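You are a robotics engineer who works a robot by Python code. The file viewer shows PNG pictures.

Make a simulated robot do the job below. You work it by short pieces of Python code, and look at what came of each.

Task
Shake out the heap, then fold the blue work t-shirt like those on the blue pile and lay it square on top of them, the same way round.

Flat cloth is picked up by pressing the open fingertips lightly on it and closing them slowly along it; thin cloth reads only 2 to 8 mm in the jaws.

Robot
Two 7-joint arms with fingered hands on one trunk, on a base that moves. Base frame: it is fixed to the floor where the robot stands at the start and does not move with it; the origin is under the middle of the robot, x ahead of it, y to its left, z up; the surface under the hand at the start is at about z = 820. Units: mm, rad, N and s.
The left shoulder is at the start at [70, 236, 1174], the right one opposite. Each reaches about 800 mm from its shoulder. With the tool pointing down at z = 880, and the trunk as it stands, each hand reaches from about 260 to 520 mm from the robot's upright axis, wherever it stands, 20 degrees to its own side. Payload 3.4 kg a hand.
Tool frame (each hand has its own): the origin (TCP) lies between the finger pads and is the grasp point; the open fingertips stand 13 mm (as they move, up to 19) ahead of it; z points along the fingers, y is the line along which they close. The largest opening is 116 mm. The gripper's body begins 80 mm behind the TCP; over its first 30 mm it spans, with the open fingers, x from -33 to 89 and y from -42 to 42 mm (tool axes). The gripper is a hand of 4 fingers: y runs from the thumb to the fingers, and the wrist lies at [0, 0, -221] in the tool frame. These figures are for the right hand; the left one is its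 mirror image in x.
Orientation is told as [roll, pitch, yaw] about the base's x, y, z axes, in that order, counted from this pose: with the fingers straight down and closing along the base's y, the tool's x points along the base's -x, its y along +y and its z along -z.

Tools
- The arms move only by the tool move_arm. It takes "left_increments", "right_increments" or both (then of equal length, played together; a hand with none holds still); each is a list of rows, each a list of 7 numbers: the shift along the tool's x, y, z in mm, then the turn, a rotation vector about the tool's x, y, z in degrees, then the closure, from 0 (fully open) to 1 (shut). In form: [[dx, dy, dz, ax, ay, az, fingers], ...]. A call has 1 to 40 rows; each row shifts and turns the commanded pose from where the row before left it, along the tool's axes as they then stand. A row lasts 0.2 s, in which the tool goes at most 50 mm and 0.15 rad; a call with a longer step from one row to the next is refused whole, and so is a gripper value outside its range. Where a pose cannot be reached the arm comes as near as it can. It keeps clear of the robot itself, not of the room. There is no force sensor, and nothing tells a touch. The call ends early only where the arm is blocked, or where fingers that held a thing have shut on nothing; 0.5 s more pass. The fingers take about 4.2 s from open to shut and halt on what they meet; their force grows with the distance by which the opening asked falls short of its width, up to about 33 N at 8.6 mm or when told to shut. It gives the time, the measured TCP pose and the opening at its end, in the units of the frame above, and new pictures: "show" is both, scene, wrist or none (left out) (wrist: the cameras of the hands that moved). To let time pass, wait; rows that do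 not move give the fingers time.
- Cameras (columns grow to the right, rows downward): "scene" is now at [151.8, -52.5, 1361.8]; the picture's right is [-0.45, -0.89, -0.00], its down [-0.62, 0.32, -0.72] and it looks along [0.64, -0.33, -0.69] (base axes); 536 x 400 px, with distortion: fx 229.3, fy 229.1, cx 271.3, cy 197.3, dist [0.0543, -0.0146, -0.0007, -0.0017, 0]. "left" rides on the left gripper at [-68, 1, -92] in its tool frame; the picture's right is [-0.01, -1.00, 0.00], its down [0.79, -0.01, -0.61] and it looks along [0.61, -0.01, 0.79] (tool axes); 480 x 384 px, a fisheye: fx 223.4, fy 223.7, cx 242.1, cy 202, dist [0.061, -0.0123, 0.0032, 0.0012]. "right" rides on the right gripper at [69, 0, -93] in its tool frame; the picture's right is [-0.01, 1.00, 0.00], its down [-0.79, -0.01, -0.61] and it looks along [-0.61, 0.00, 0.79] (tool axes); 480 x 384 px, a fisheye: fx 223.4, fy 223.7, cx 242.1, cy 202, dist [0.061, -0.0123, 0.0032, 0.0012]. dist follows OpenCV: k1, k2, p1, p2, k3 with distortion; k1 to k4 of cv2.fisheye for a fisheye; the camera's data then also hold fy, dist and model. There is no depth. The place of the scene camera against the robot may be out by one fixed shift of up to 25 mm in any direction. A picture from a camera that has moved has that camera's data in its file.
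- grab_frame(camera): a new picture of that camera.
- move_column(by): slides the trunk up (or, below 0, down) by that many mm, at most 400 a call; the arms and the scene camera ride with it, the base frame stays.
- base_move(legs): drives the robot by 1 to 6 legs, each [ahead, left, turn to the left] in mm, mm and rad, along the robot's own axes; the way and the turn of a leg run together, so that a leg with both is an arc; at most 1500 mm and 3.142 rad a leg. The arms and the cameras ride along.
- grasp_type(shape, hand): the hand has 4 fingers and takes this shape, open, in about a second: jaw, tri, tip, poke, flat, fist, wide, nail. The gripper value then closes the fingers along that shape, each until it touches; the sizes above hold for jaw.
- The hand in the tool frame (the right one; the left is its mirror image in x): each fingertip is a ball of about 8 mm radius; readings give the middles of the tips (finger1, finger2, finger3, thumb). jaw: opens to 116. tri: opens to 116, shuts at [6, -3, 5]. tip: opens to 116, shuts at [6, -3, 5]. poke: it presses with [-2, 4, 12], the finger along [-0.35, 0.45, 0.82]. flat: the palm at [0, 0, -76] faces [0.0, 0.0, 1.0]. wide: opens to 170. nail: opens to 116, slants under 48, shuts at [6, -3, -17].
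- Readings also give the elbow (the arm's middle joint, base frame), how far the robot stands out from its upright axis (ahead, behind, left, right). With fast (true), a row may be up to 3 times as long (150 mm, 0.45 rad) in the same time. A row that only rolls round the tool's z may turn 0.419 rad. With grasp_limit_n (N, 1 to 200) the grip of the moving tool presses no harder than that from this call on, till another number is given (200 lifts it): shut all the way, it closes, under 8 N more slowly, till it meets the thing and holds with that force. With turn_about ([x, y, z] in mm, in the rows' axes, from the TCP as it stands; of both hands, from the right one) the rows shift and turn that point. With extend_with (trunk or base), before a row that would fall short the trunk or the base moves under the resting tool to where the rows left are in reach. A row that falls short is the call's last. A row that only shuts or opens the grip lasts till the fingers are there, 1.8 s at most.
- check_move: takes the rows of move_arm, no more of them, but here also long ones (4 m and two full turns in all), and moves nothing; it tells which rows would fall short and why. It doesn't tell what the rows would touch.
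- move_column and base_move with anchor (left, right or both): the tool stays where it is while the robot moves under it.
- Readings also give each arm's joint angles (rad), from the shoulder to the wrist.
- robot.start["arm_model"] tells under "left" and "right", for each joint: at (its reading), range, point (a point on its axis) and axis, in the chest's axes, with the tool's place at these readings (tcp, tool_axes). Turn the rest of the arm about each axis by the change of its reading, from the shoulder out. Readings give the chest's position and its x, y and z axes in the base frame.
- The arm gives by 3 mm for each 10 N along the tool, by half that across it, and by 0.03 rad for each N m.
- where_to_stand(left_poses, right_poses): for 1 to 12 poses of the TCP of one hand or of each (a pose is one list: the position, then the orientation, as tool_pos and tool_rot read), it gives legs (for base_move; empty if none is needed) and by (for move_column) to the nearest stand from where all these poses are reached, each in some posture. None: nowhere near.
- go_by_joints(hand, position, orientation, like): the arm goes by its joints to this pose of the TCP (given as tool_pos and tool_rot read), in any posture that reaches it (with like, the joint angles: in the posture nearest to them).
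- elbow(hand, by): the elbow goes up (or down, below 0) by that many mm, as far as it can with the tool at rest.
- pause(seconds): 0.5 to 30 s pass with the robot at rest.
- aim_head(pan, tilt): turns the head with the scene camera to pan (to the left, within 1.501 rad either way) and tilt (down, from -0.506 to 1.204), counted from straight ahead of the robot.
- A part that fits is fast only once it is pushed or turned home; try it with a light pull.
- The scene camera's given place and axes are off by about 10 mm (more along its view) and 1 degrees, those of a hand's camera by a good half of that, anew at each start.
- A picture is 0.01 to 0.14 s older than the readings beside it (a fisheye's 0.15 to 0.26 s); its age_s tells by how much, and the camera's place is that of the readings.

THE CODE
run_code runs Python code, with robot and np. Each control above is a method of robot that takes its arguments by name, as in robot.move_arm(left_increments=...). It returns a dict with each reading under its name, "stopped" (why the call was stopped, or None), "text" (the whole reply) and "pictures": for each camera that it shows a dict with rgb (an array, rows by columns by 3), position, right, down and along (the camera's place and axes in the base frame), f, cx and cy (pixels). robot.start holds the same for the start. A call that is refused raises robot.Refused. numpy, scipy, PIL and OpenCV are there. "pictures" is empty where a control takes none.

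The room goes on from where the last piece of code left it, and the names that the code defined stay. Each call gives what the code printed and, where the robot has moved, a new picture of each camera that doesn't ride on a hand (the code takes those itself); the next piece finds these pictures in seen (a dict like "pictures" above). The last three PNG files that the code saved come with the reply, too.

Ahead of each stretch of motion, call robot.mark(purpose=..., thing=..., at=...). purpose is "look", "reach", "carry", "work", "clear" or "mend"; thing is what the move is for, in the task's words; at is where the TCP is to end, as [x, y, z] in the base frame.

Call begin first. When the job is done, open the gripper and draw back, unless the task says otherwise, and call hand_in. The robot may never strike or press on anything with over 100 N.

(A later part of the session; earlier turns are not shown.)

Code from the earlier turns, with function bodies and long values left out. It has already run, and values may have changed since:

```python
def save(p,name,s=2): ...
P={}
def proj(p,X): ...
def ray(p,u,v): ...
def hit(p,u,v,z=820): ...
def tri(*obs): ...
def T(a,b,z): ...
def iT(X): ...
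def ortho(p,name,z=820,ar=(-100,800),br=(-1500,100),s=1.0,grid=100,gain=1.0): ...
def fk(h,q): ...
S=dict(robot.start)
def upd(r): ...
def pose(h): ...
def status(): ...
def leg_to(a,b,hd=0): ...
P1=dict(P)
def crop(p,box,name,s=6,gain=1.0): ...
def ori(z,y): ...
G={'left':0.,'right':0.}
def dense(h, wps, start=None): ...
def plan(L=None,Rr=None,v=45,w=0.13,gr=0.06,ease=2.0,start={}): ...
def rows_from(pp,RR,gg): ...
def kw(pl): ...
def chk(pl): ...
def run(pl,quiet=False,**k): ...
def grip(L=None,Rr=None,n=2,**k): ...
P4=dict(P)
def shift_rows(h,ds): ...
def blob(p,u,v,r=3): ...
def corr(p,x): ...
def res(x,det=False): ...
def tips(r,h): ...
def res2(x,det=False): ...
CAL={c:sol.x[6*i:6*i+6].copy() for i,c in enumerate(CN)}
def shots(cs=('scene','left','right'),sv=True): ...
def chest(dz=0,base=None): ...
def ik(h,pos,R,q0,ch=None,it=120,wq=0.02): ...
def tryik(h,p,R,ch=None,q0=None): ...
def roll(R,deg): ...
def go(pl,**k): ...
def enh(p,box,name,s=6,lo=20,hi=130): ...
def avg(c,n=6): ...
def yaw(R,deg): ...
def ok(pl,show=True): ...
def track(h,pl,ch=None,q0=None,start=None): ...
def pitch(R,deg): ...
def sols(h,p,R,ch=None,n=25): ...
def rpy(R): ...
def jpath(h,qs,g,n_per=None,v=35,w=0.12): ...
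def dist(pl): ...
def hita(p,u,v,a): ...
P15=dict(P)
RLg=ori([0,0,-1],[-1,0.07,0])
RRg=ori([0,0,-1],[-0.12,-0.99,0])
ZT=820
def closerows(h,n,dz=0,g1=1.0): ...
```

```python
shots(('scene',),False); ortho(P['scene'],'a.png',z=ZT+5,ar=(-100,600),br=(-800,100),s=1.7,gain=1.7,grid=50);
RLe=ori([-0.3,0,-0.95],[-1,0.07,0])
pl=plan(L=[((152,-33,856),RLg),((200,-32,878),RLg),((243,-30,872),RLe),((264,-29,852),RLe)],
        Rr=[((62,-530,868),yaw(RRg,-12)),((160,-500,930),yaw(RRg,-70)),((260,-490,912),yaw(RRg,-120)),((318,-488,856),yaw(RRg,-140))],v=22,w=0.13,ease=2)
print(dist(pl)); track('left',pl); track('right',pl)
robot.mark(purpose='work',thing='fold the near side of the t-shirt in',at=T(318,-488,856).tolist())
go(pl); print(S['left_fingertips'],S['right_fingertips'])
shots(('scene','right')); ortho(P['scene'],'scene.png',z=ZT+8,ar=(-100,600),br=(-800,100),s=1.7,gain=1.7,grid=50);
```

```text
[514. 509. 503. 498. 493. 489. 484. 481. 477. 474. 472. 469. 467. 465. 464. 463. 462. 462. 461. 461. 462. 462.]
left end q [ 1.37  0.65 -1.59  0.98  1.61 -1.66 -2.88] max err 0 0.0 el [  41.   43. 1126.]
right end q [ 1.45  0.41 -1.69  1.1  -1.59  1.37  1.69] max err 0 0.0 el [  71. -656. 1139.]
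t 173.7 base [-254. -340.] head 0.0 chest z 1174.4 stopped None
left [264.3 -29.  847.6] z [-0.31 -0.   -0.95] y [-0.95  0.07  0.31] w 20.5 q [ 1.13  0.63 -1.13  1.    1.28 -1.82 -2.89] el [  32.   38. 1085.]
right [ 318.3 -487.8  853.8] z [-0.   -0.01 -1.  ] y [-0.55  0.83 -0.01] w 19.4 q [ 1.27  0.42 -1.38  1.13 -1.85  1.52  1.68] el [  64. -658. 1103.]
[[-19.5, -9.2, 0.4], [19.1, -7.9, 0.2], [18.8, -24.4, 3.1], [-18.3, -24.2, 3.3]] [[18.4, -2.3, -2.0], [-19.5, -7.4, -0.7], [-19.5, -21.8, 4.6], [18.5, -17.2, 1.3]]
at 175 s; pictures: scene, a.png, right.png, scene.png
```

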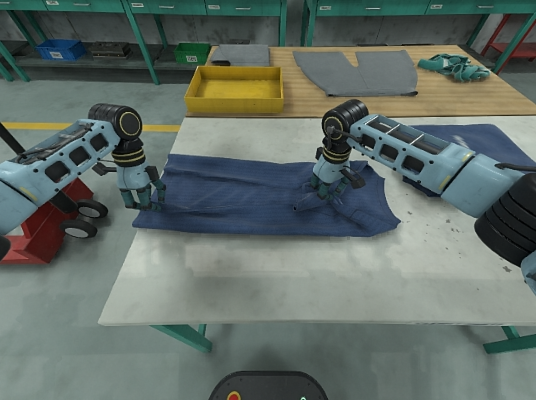

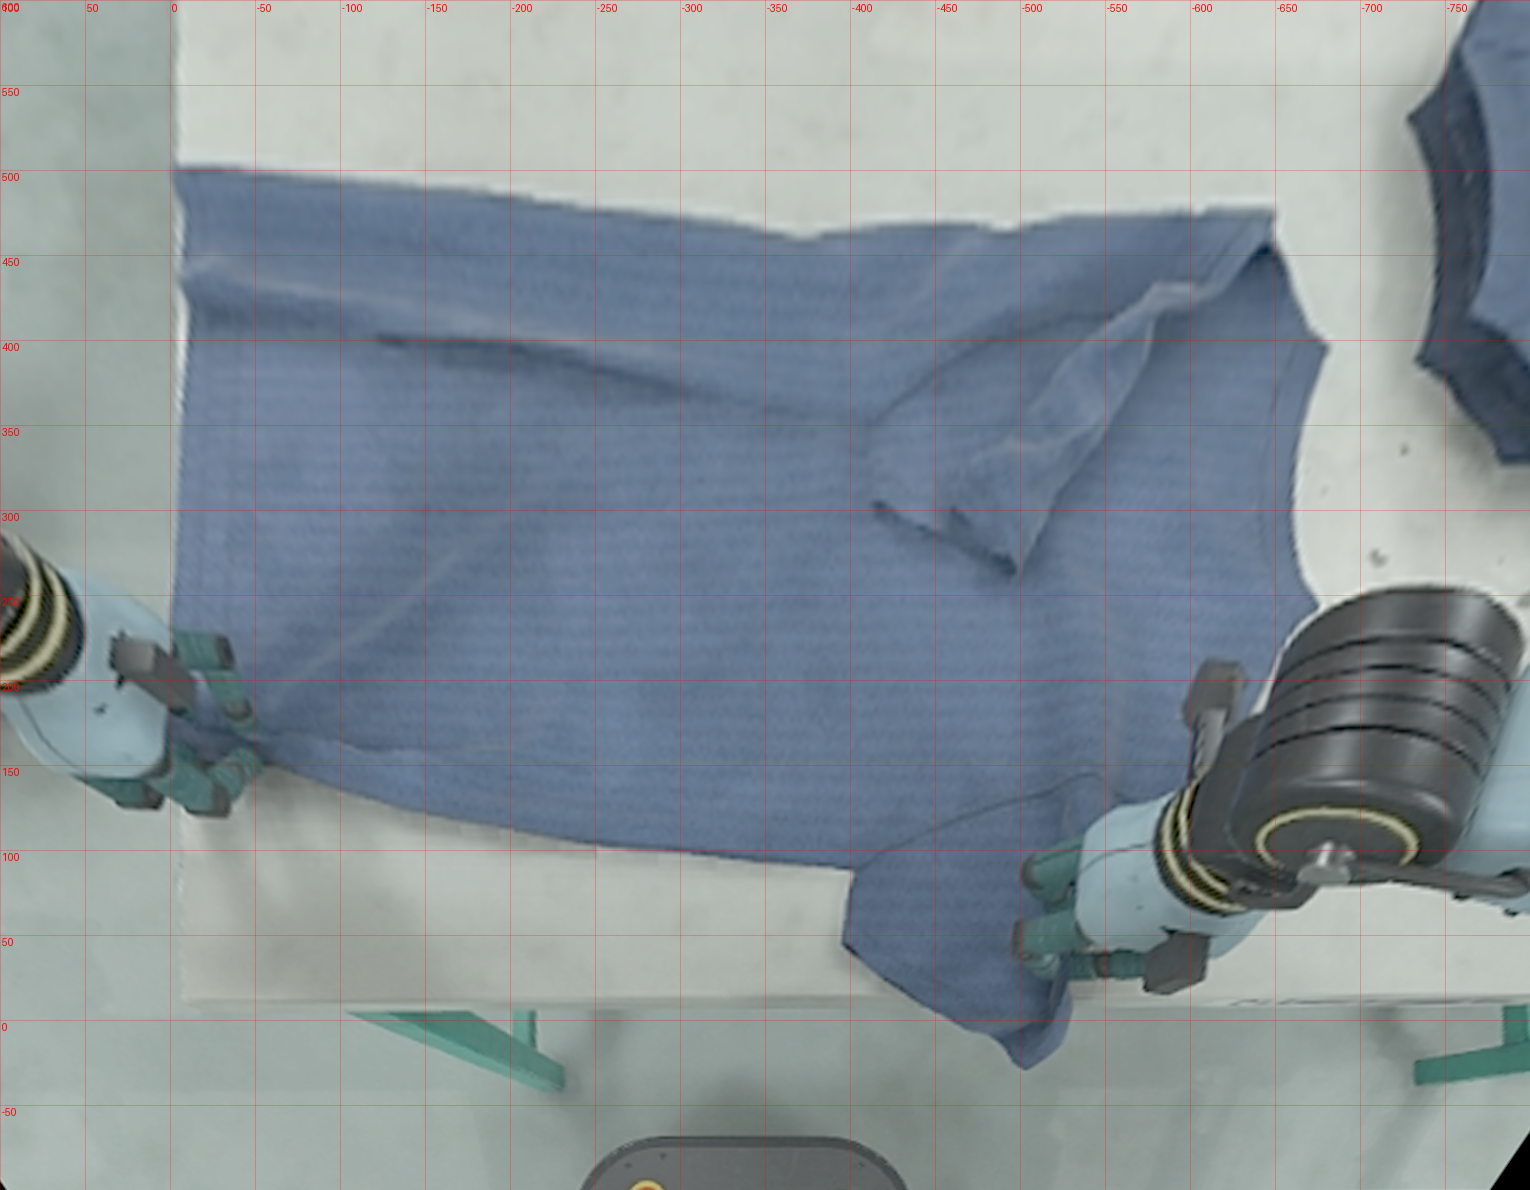

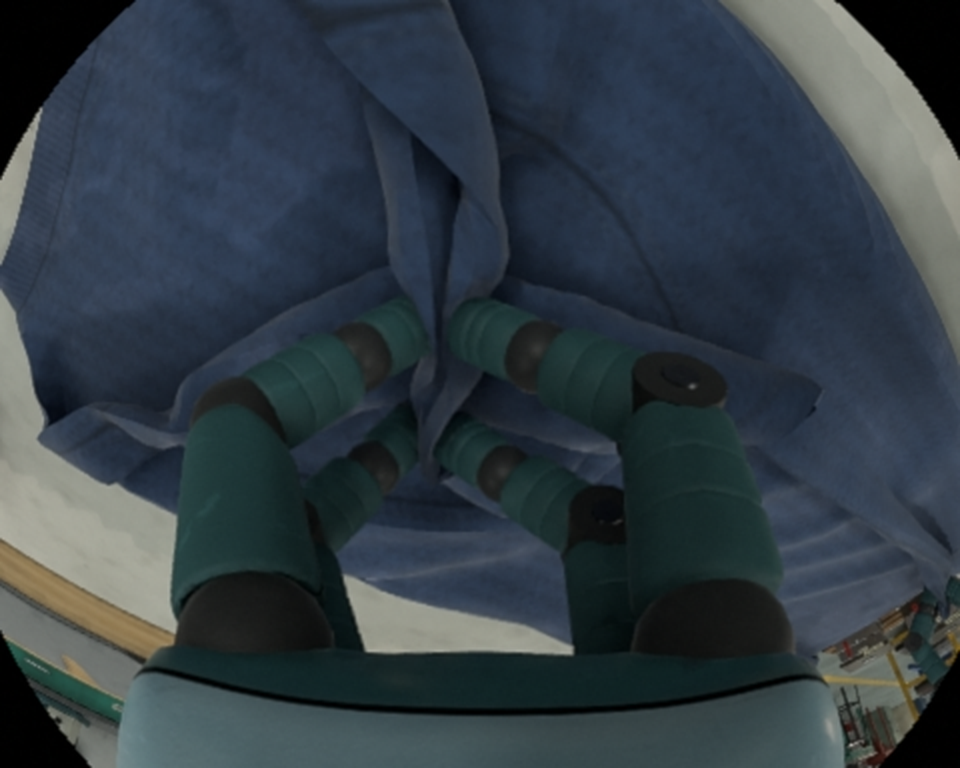

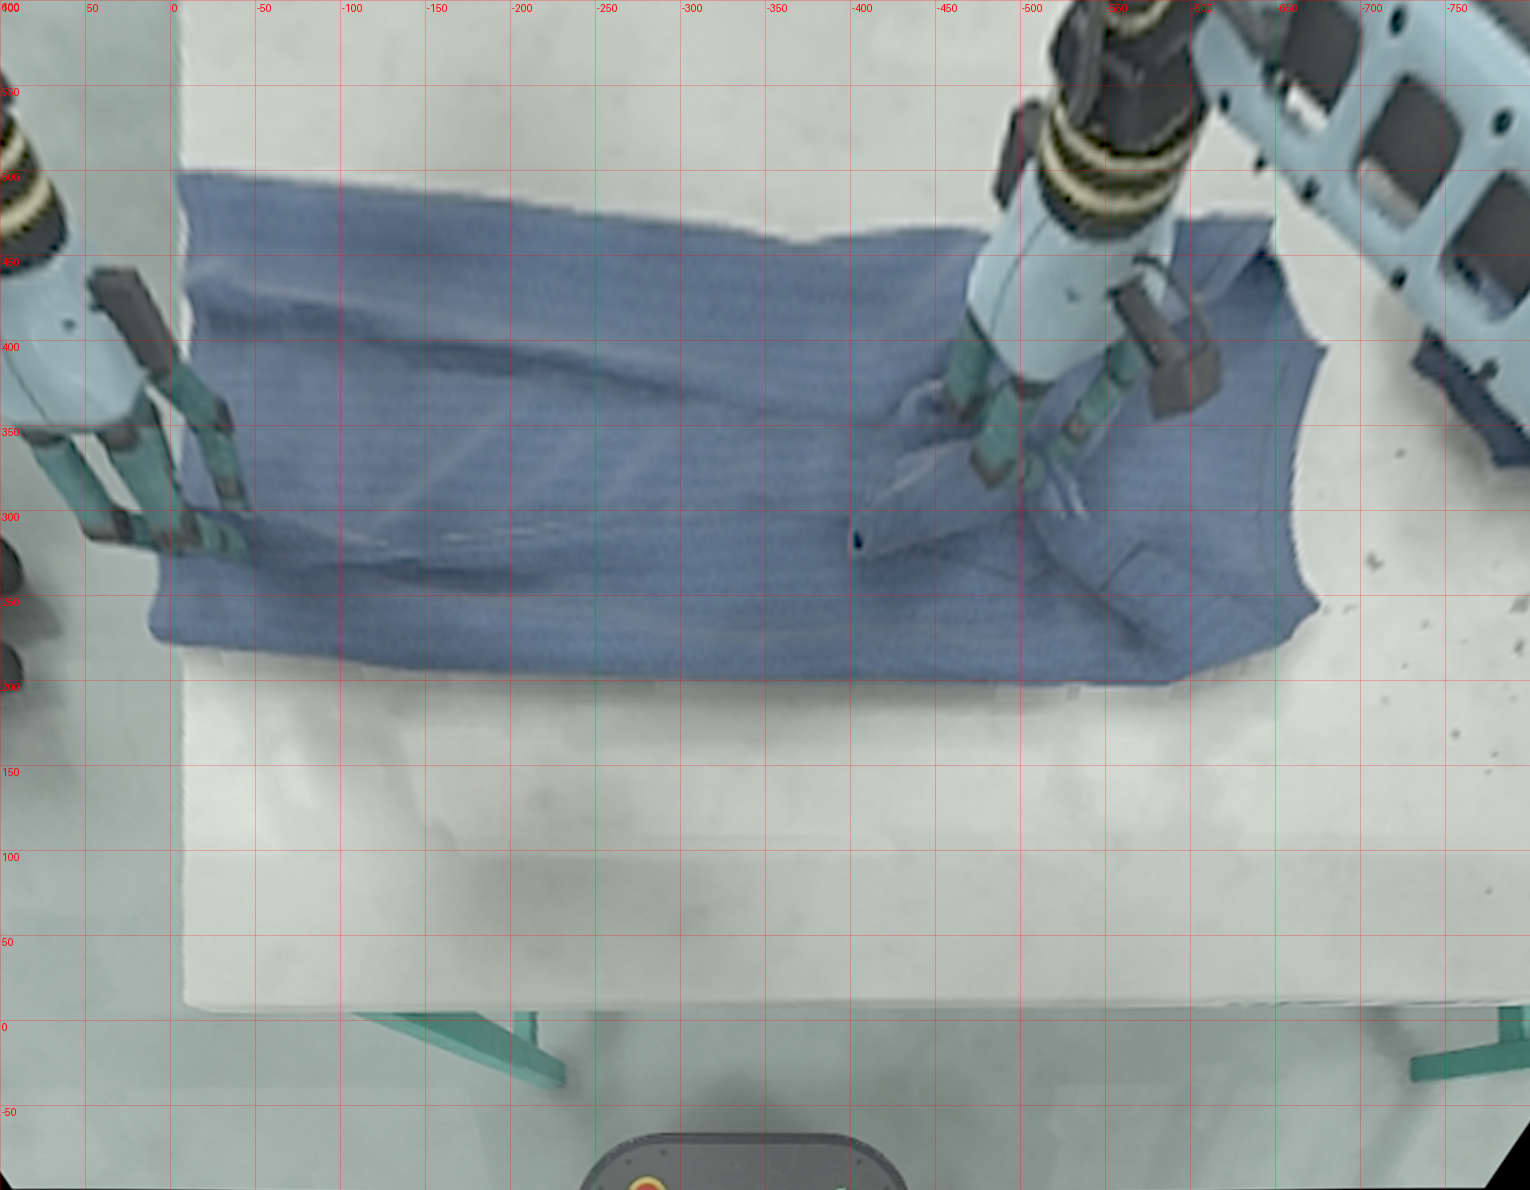

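```python
Rc=pose('right')[1]
RRt=ori([-0.35,0.55,-0.76],[-0.55,0.83,0])
pl=plan(Rr=[((265,-500,905),None),((195,-512,925),None),((250,-512,900),RRt),((288,-510,862),RRt)],v=24,w=0.13,ease=2)
robot.mark(purpose='work',thing='set the near fold straight at the shoulder',at=T(288,-510,862).tolist())
go(pl)
shots(('scene','right')); ortho(P['scene'],'scene.png',z=ZT+8,ar=(-100,600),br=(-800,100),s=1.7,gain=1.7,grid=50);
```

```text
t 179.5 base [-254. -340.] head 0.0 chest z 1174.4 stopped None
left [264.3 -29.2 847.5] z [-0.31 -0.   -0.95] y [-0.95  0.07  0.31] w 20.5 q [ 1.13  0.63 -1.13  1.01  1.28 -1.82 -2.89] el [  32.   38. 1085.]
right [ 287.5 -509.6  862.2] z [-0.34  0.55 -0.76] y [-0.43  0.63  0.65] w 19.1 q [ 1.2   0.4  -1.18  0.6  -1.31  1.7   1.14] el [  61. -655. 1089.]
at 180 s; pictures: scene, right.png, scene.png
```

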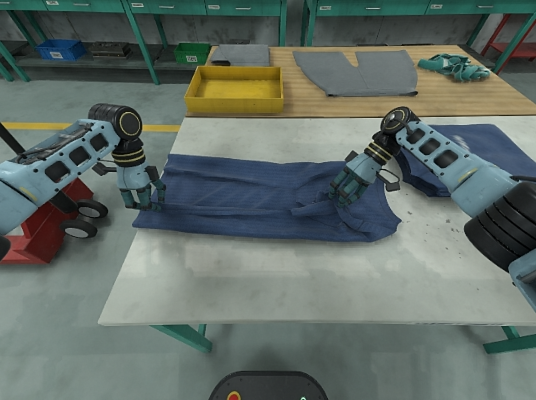

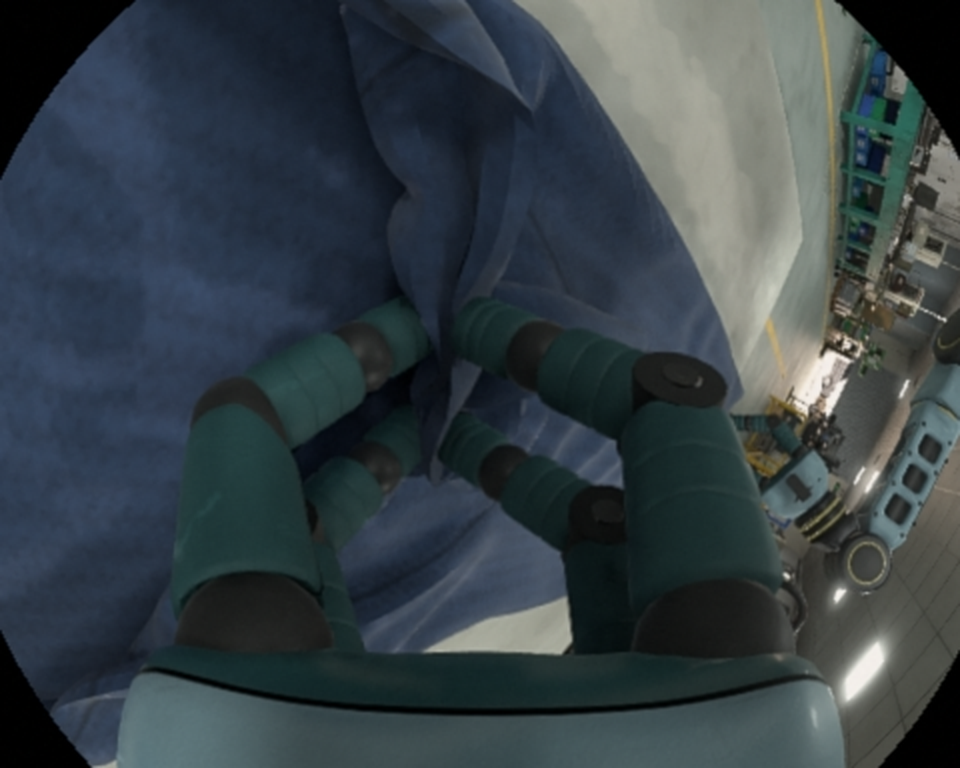

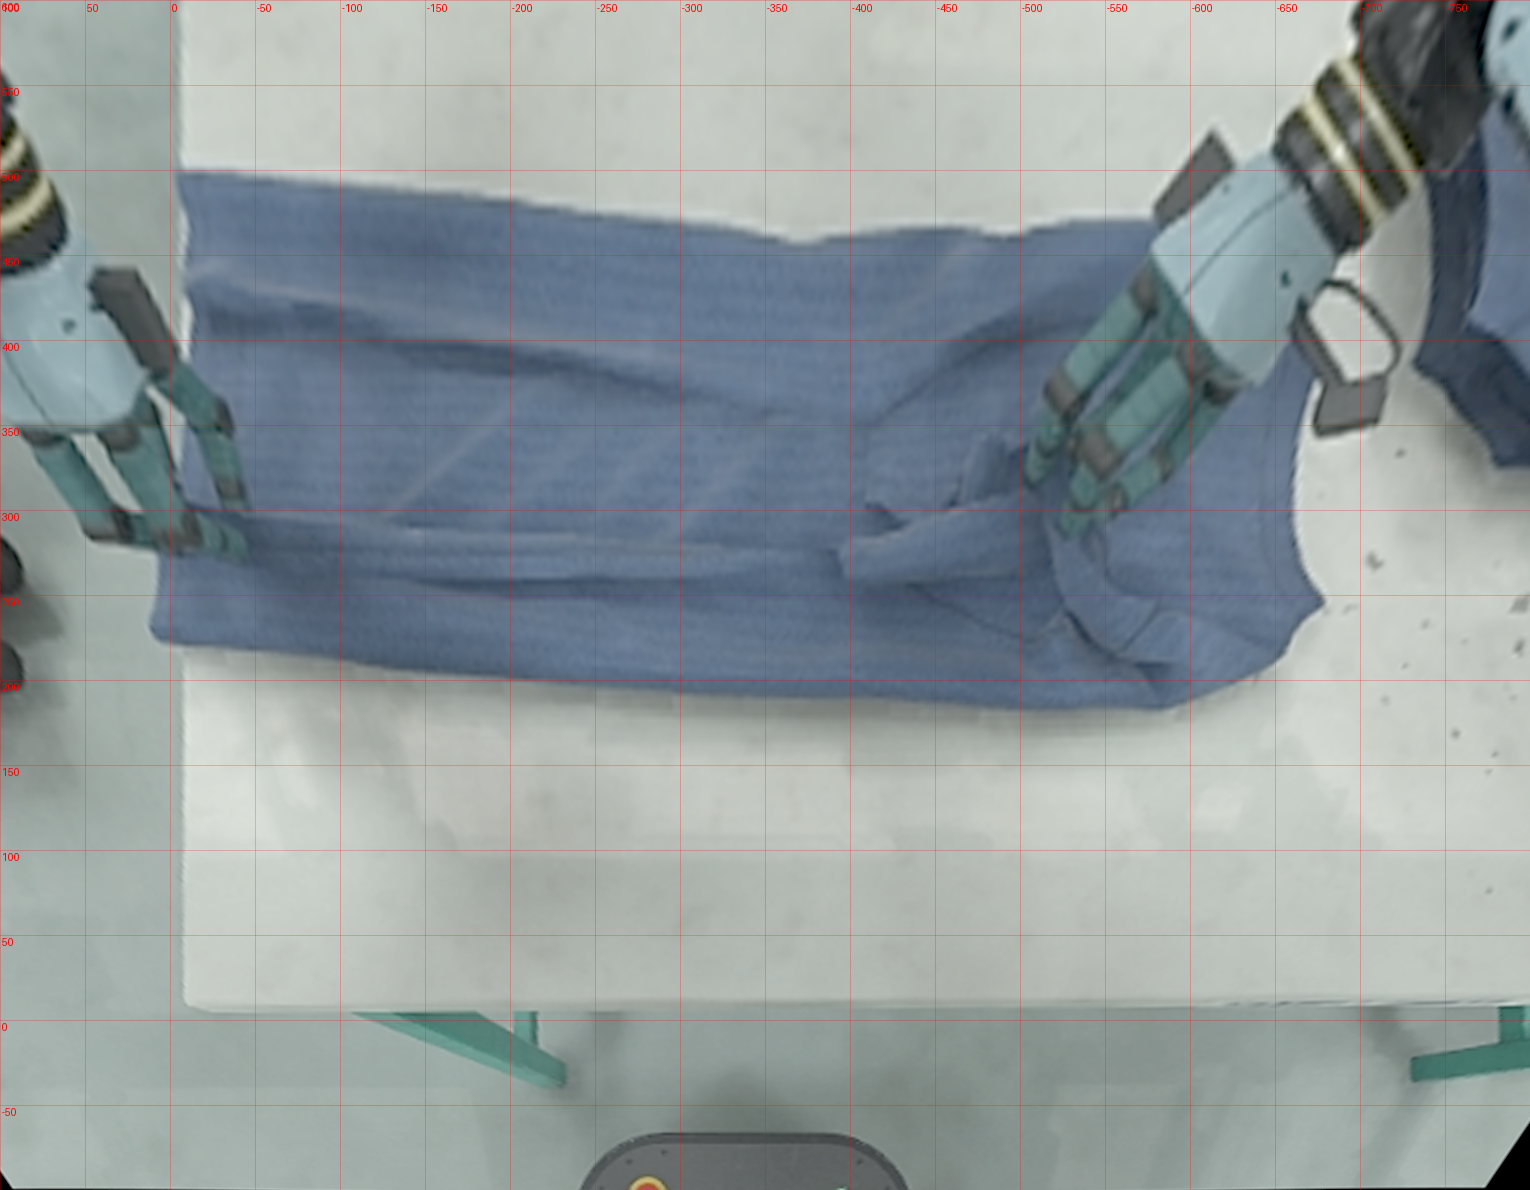

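```python
robot.mark(purpose='clear',thing='let go of the folded near side',at=T(330,-590,970).tolist())
run({h:[[0,0,-3,0,0,0,1.0]] for h in G},quiet=True)
grip(L=0.66,Rr=0.68,n=1,quiet=True)
pl=plan(L=[((285,-28,872),None,0.6),((300,-10,960),ori([0,-0.1,-1],[-1,0.07,0]),0.55)],Rr=[((300,-535,893),None,0.62),((310,-600,975),ori([0,0.3,-0.95],[-0.55,0.83,0]),0.55)],v=25)
go(pl)
shots(('scene','right')); ortho(P['scene'],'scene.png',z=ZT+8,ar=(-100,600),br=(-800,100),s=1.7,gain=1.7,grid=50);
```

```text
t 185.3 base [-254. -340.] head 0.0 chest z 1174.4 stopped None
left [300.9 -10.2 959.9] z [-0.  -0.1 -1. ] y [-1.    0.07 -0.  ] w 51.1 q [ 1.21  0.82 -0.96  1.27  1.32 -1.78 -2.86] el [   9.   83. 1118.]
right [ 310.4 -600.2  974.6] z [ 0.    0.3  -0.95] y [-0.57  0.78  0.24] w 51.8 q [ 1.36  0.82 -1.19  1.25 -1.5   1.61  1.38] el [  18. -754. 1143.]
at 185 s; pictures: scene, right.png, scene.png
```

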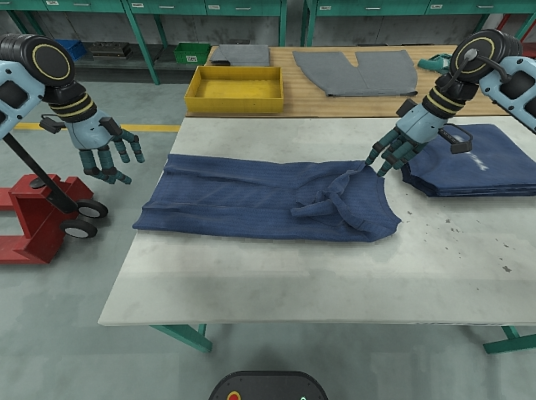

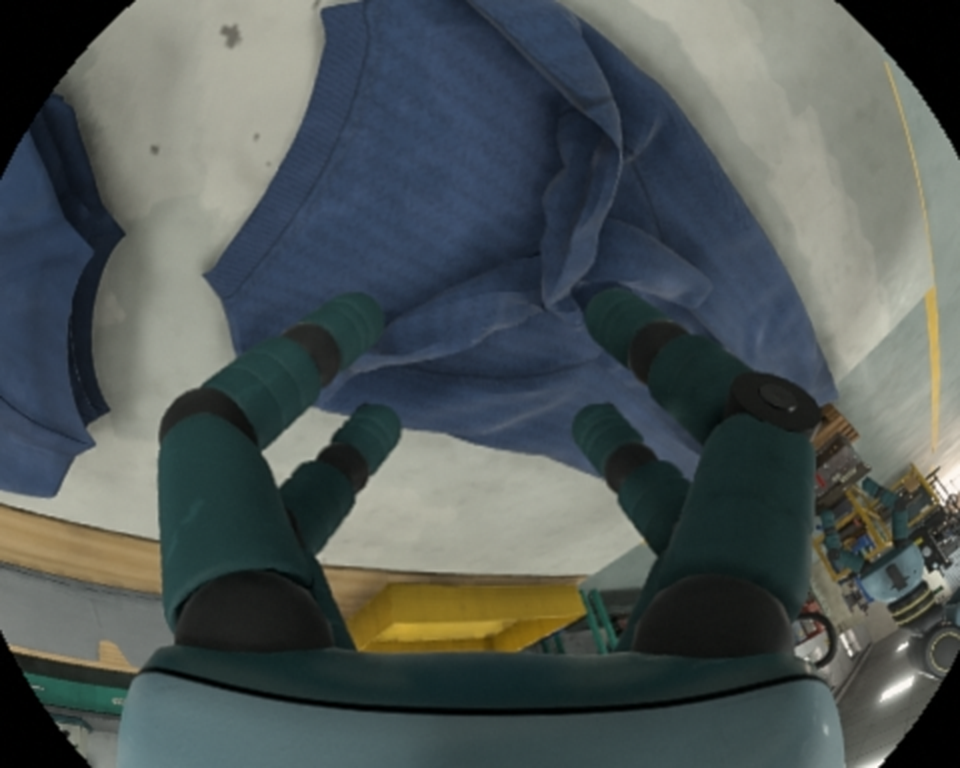

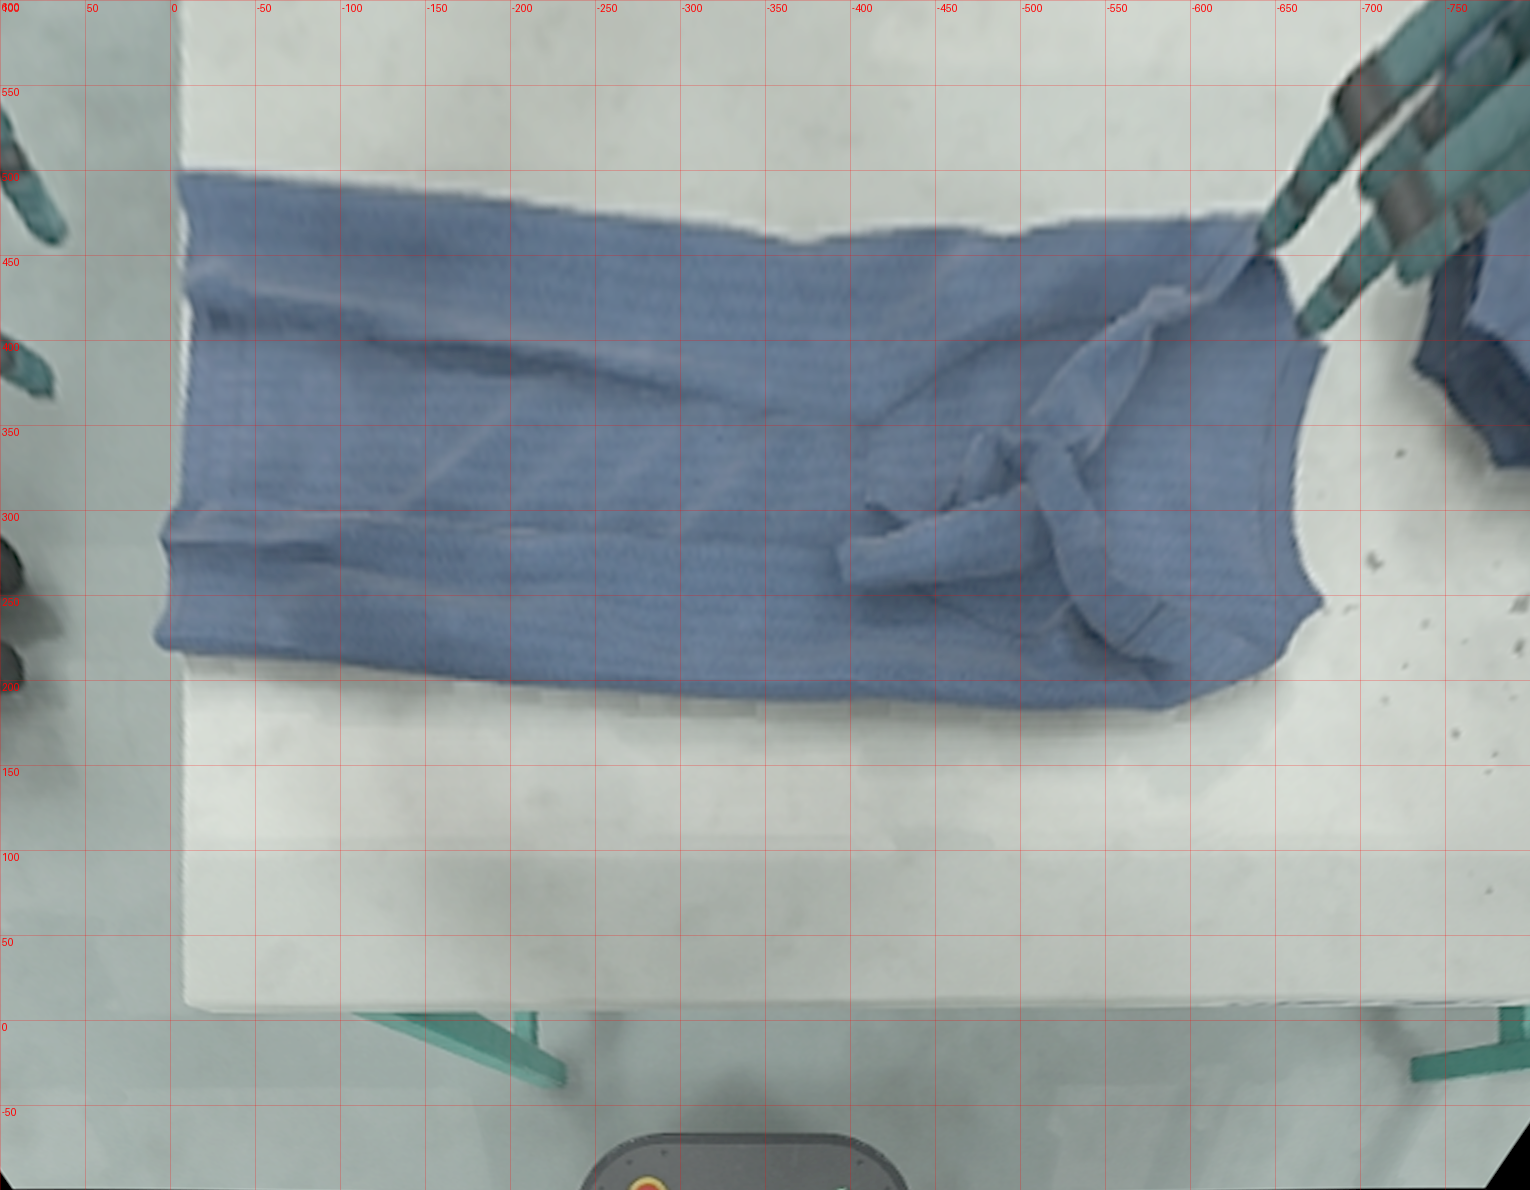

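```python
sa=avg('scene',4); ra=avg('right',4); P18=dict(scene=sa,right=ra)
enh(sa,(275,150,410,250),'a.png',10,30,105); enh(ra,(180,0,400,200),'b.png',6,30,105)
```

```text
at 185 s; pictures: a.png, b.png
```

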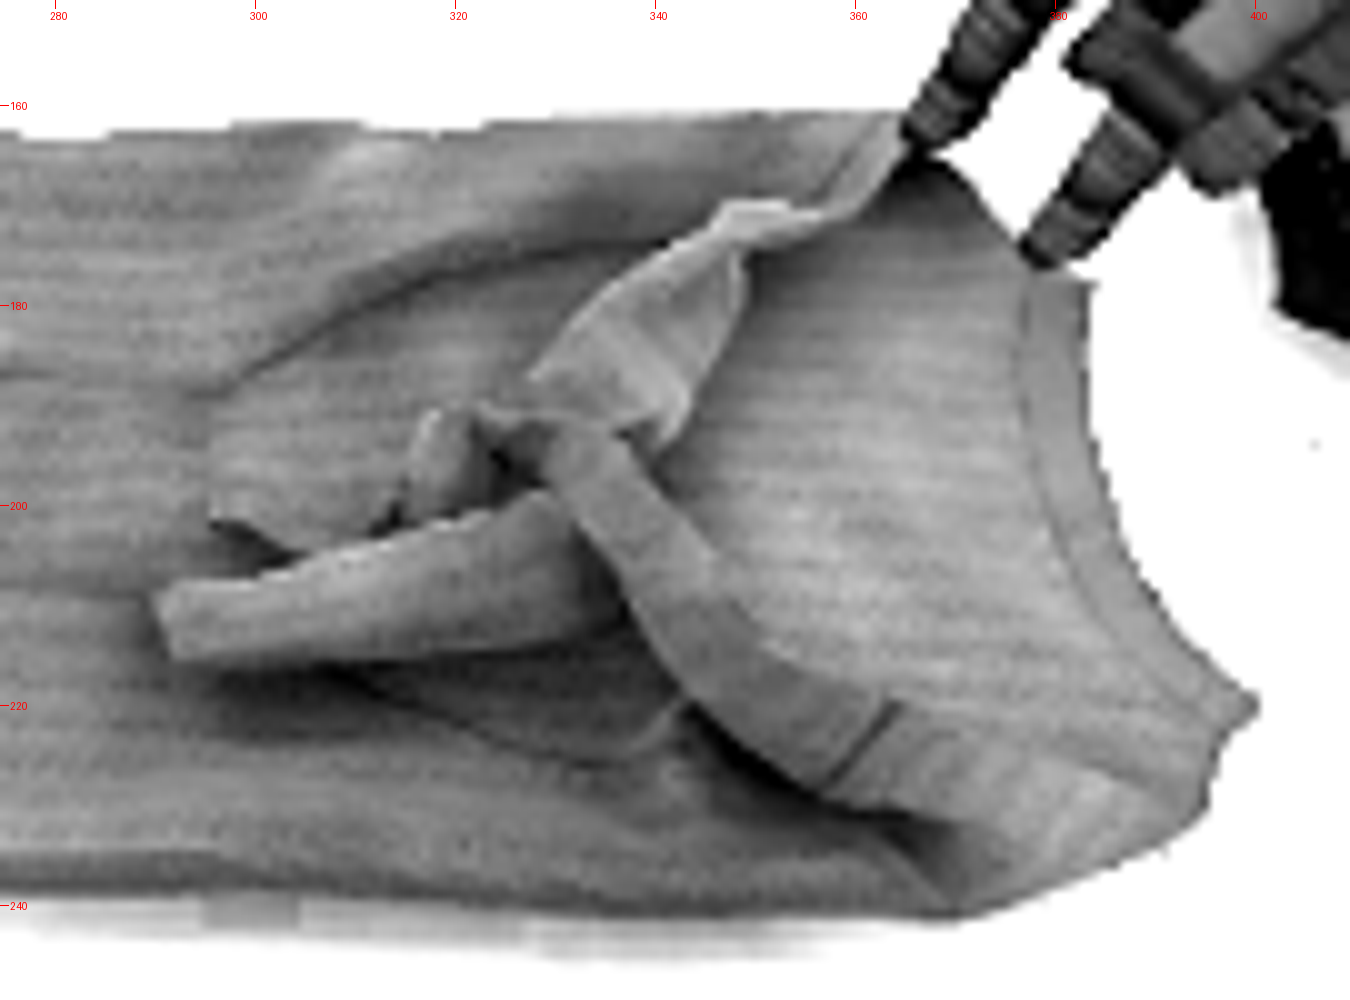

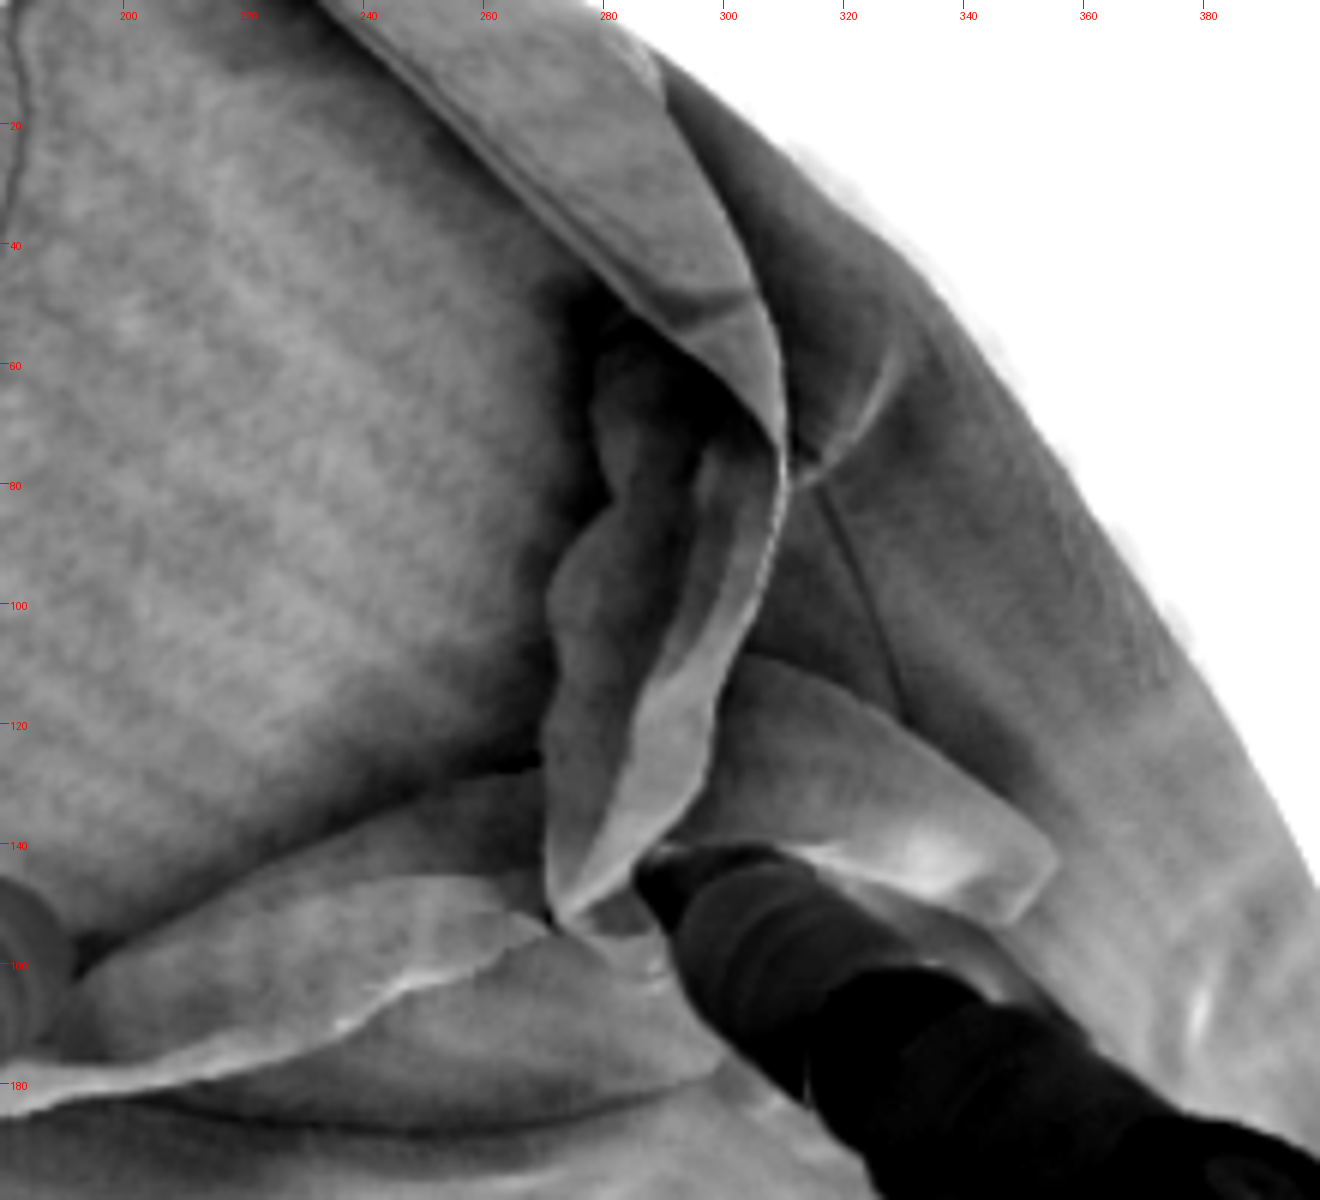

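```python
for n,a,b in [('ridge seam',(357,228),(305,48)),('seam edge',(364,220),(291,54)),('ridge end',(330,192),(274,152)),('undercorner',(291,215),(356,143)),('neckB',(383.5,178),(102,137)),('neckA',(400,220),(161,4)),('spot',(406,194),(77,74)),('spot2',(437,236),(115,17))]:
    X,e=tri((sa,*a),(ra,*b)); print(n,iT(X).round(),e)
for uv in[(102,137),(161,4),(115,17),(77,74),(62,117),(54,205)]: print(uv,iT(hit(ra,*uv,822)).round())
```

```text
ridge seam [ 210. -553.  844.] [1.2, 1.2]
seam edge [ 225. -569.  859.] [0.4, 0.4]
ridge end [ 321. -503.  849.] [1.3, 1.3]
undercorner [ 249. -393.  841.] [1.5, 1.5]
neckB [ 403. -686.  817.] [2.0, 2.0]
neckA [ 249. -682.  821.] [2.2, 2.2]
spot [ 341. -732.  817.] [1.5, 1.5]
spot2 [ 245. -744.  804.] [39.8, 39.8]
(102, 137) [ 398. -686.  822.]
(161, 4) [ 248. -684.  822.]
(115, 17) [ 275. -716.  822.]
(77, 74) [ 338. -731.  822.]
(62, 117) [ 390. -737.  822.]
(54, 205) [ 534. -735.  822.]
at 185 s; pictures: none, as the robot has not moved
```

```python
pa=corr(P4['scene'],CAL['scene'])
crop(P15['scene'],(350,70,490,135),'a.png',10,1.7)
ortho(pa,'b.png',z=860,ar=(250,700),br=(-1200,-680),s=2.5,gain=1.7,grid=50)
ortho(corr(P1['scene'],CAL['scene']),'c.png',z=860,ar=(250,700),br=(-1200,-680),s=2.5,gain=1.7,grid=50)
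for n,a,b in [('near shoulder top',(1250/3-.3,1018/3-.3),(1168/3-.3,345/3-.3)),('near fold top',(1564/3-.3,1020/3-.3),(1431/3-.3,338/3-.3))]:
    X,e=tri((pa,*a),(P15['scene'],*b)); print(n,iT(X).round(),e)
```

```text
near shoulder top [ 311. -770.  881.] [0.1, 0.1]
near fold top [  338. -1089.   869.] [0.4, 0.4]
at 185 s; pictures: a.png, b.png, c.png
```

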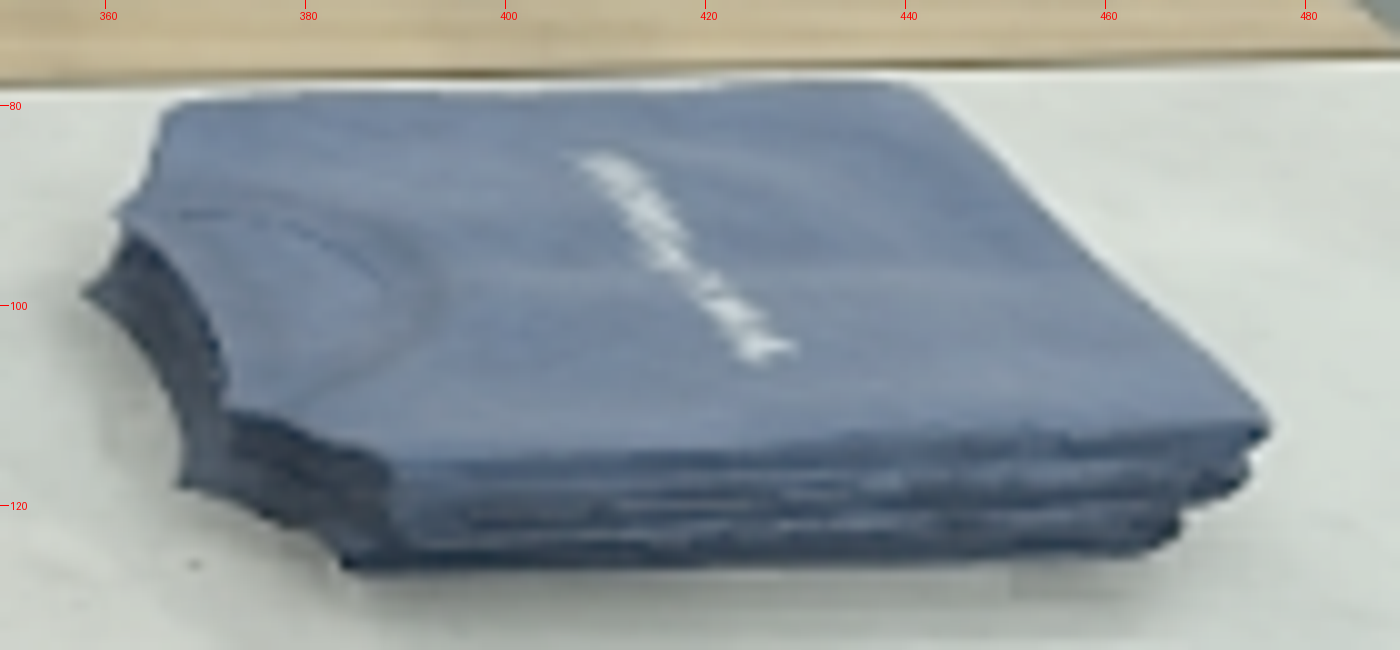

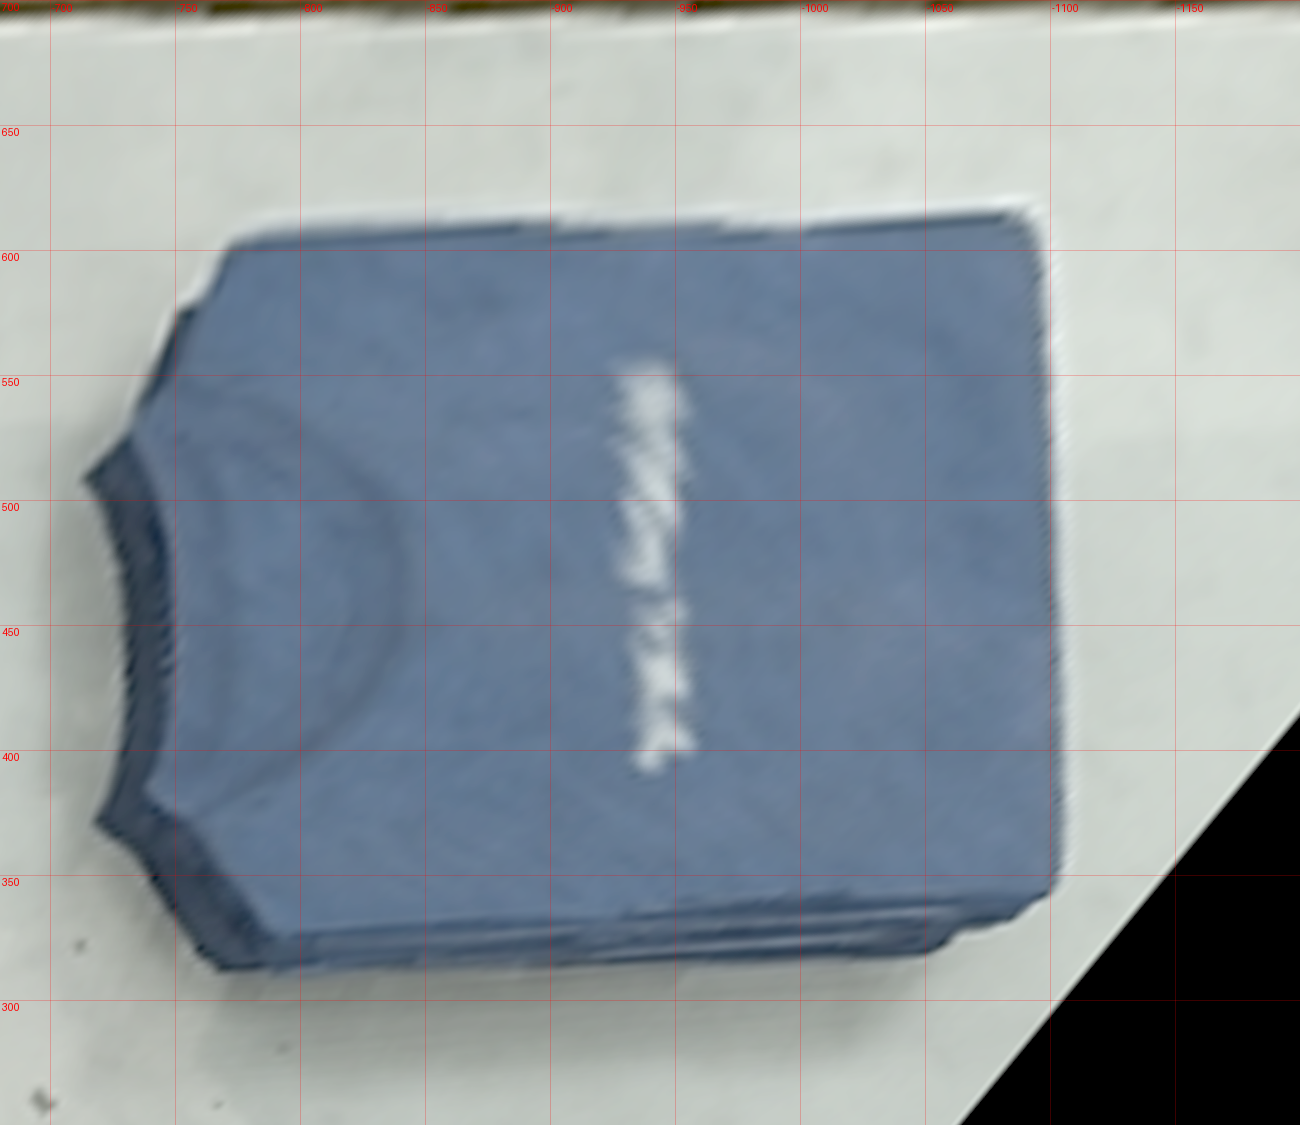

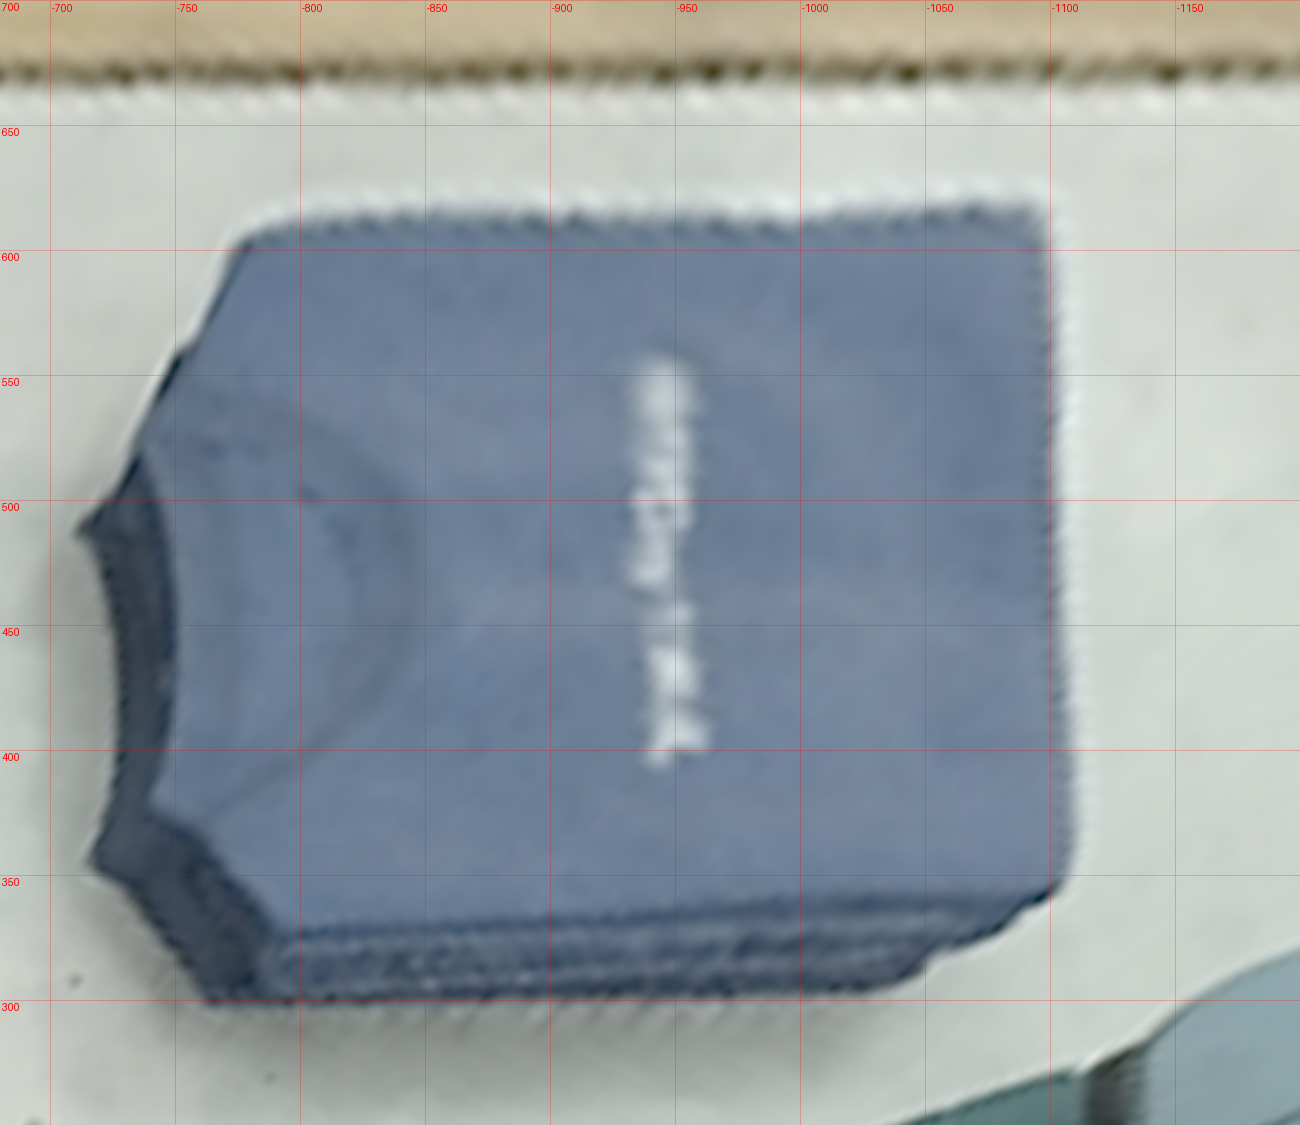

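```python
RLs=ori([0,0,-1],[0.3,-0.95,0]); RRs=ori([0,0,-1],[-0.55,-0.83,0])
ch=chest(base=(-60,-720,0,1174))
qL=tryik('left',(440,-648,834),RLs,ch); qR=tryik('right',(222,-645,834),RRs,ch)
qL=tryik('left',(477,-750,950),RLs,ch,qL); qR=tryik('right',(259,-747,950),RRs,ch,qR)
ch=chest(base=(-60,-340,0,1174))
qL=tryik('left',(477,-160,860),RLs,ch,qL); qR=tryik('right',(259,-160,860),RRs,ch,qR)
robot.mark(purpose='reach',thing='shoulders of the t-shirt',at=T(440,-648,834).tolist())
upd(robot.base_move(legs=[leg_to(-60,-720)]))
upd(robot.aim_head(pan=0.0,tilt=1.15)); status()
shots(('scene',),False); P19=dict(P); ortho(P['scene'],'a.png',z=ZT+5,ar=(100,700),br=(-1150,-250),s=1.7,gain=1.7,grid=50);
```

```text
left (440, -648, 834) q [ 1.22  0.38 -1.46  1.4   1.26 -1.49 -0.25] err 0 0.0 el [ 257. -406. 1087.]
right (222, -645, 834) q [ 1.42  0.03 -1.84  1.85 -1.79  1.35  0.87] err 0 0.0 el [ 278. -936. 1127.]
left (477, -750, 950) q [ 1.56 -0.02 -1.56  0.94  1.55 -1.57 -0.3 ] err 0 0.0 el [ 280. -517. 1171.]
right (259, -747, 950) q [ 1.78  0.45 -1.76  2.15 -1.46  1.39  0.69] err 0 0.0 el [  262. -1047.  1223.]
left (477, -160, 860) q [ 1.36  0.61 -1.55  1.38  1.42 -1.44 -0.49] err 0 0.0 el [ 243.   31. 1125.]
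right (259, -160, 860) q [ 1.41 -0.32 -1.74  1.31 -1.68  1.42  0.66] err 0 0.0 el [ 254. -461. 1131.]
t 189.2 base [ -68. -719.] head -0.004 chest z 1174.4 stopped None
left [ 490.8 -393.   960. ] z [-0.01 -0.1  -1.  ] y [-1.    0.08 -0.  ] w 51.1 q [ 1.21  0.82 -0.96  1.27  1.32 -1.78 -2.86] el [ 199. -298. 1118.]
right [ 496.6 -982.9  974.7] z [ 0.    0.3  -0.95] y [-0.57  0.79  0.24] w 51.8 q [ 1.36  0.82 -1.19  1.25 -1.5   1.61  1.38] el [  203. -1135.  1143.]
at 189 s; pictures: scene, a.png
```

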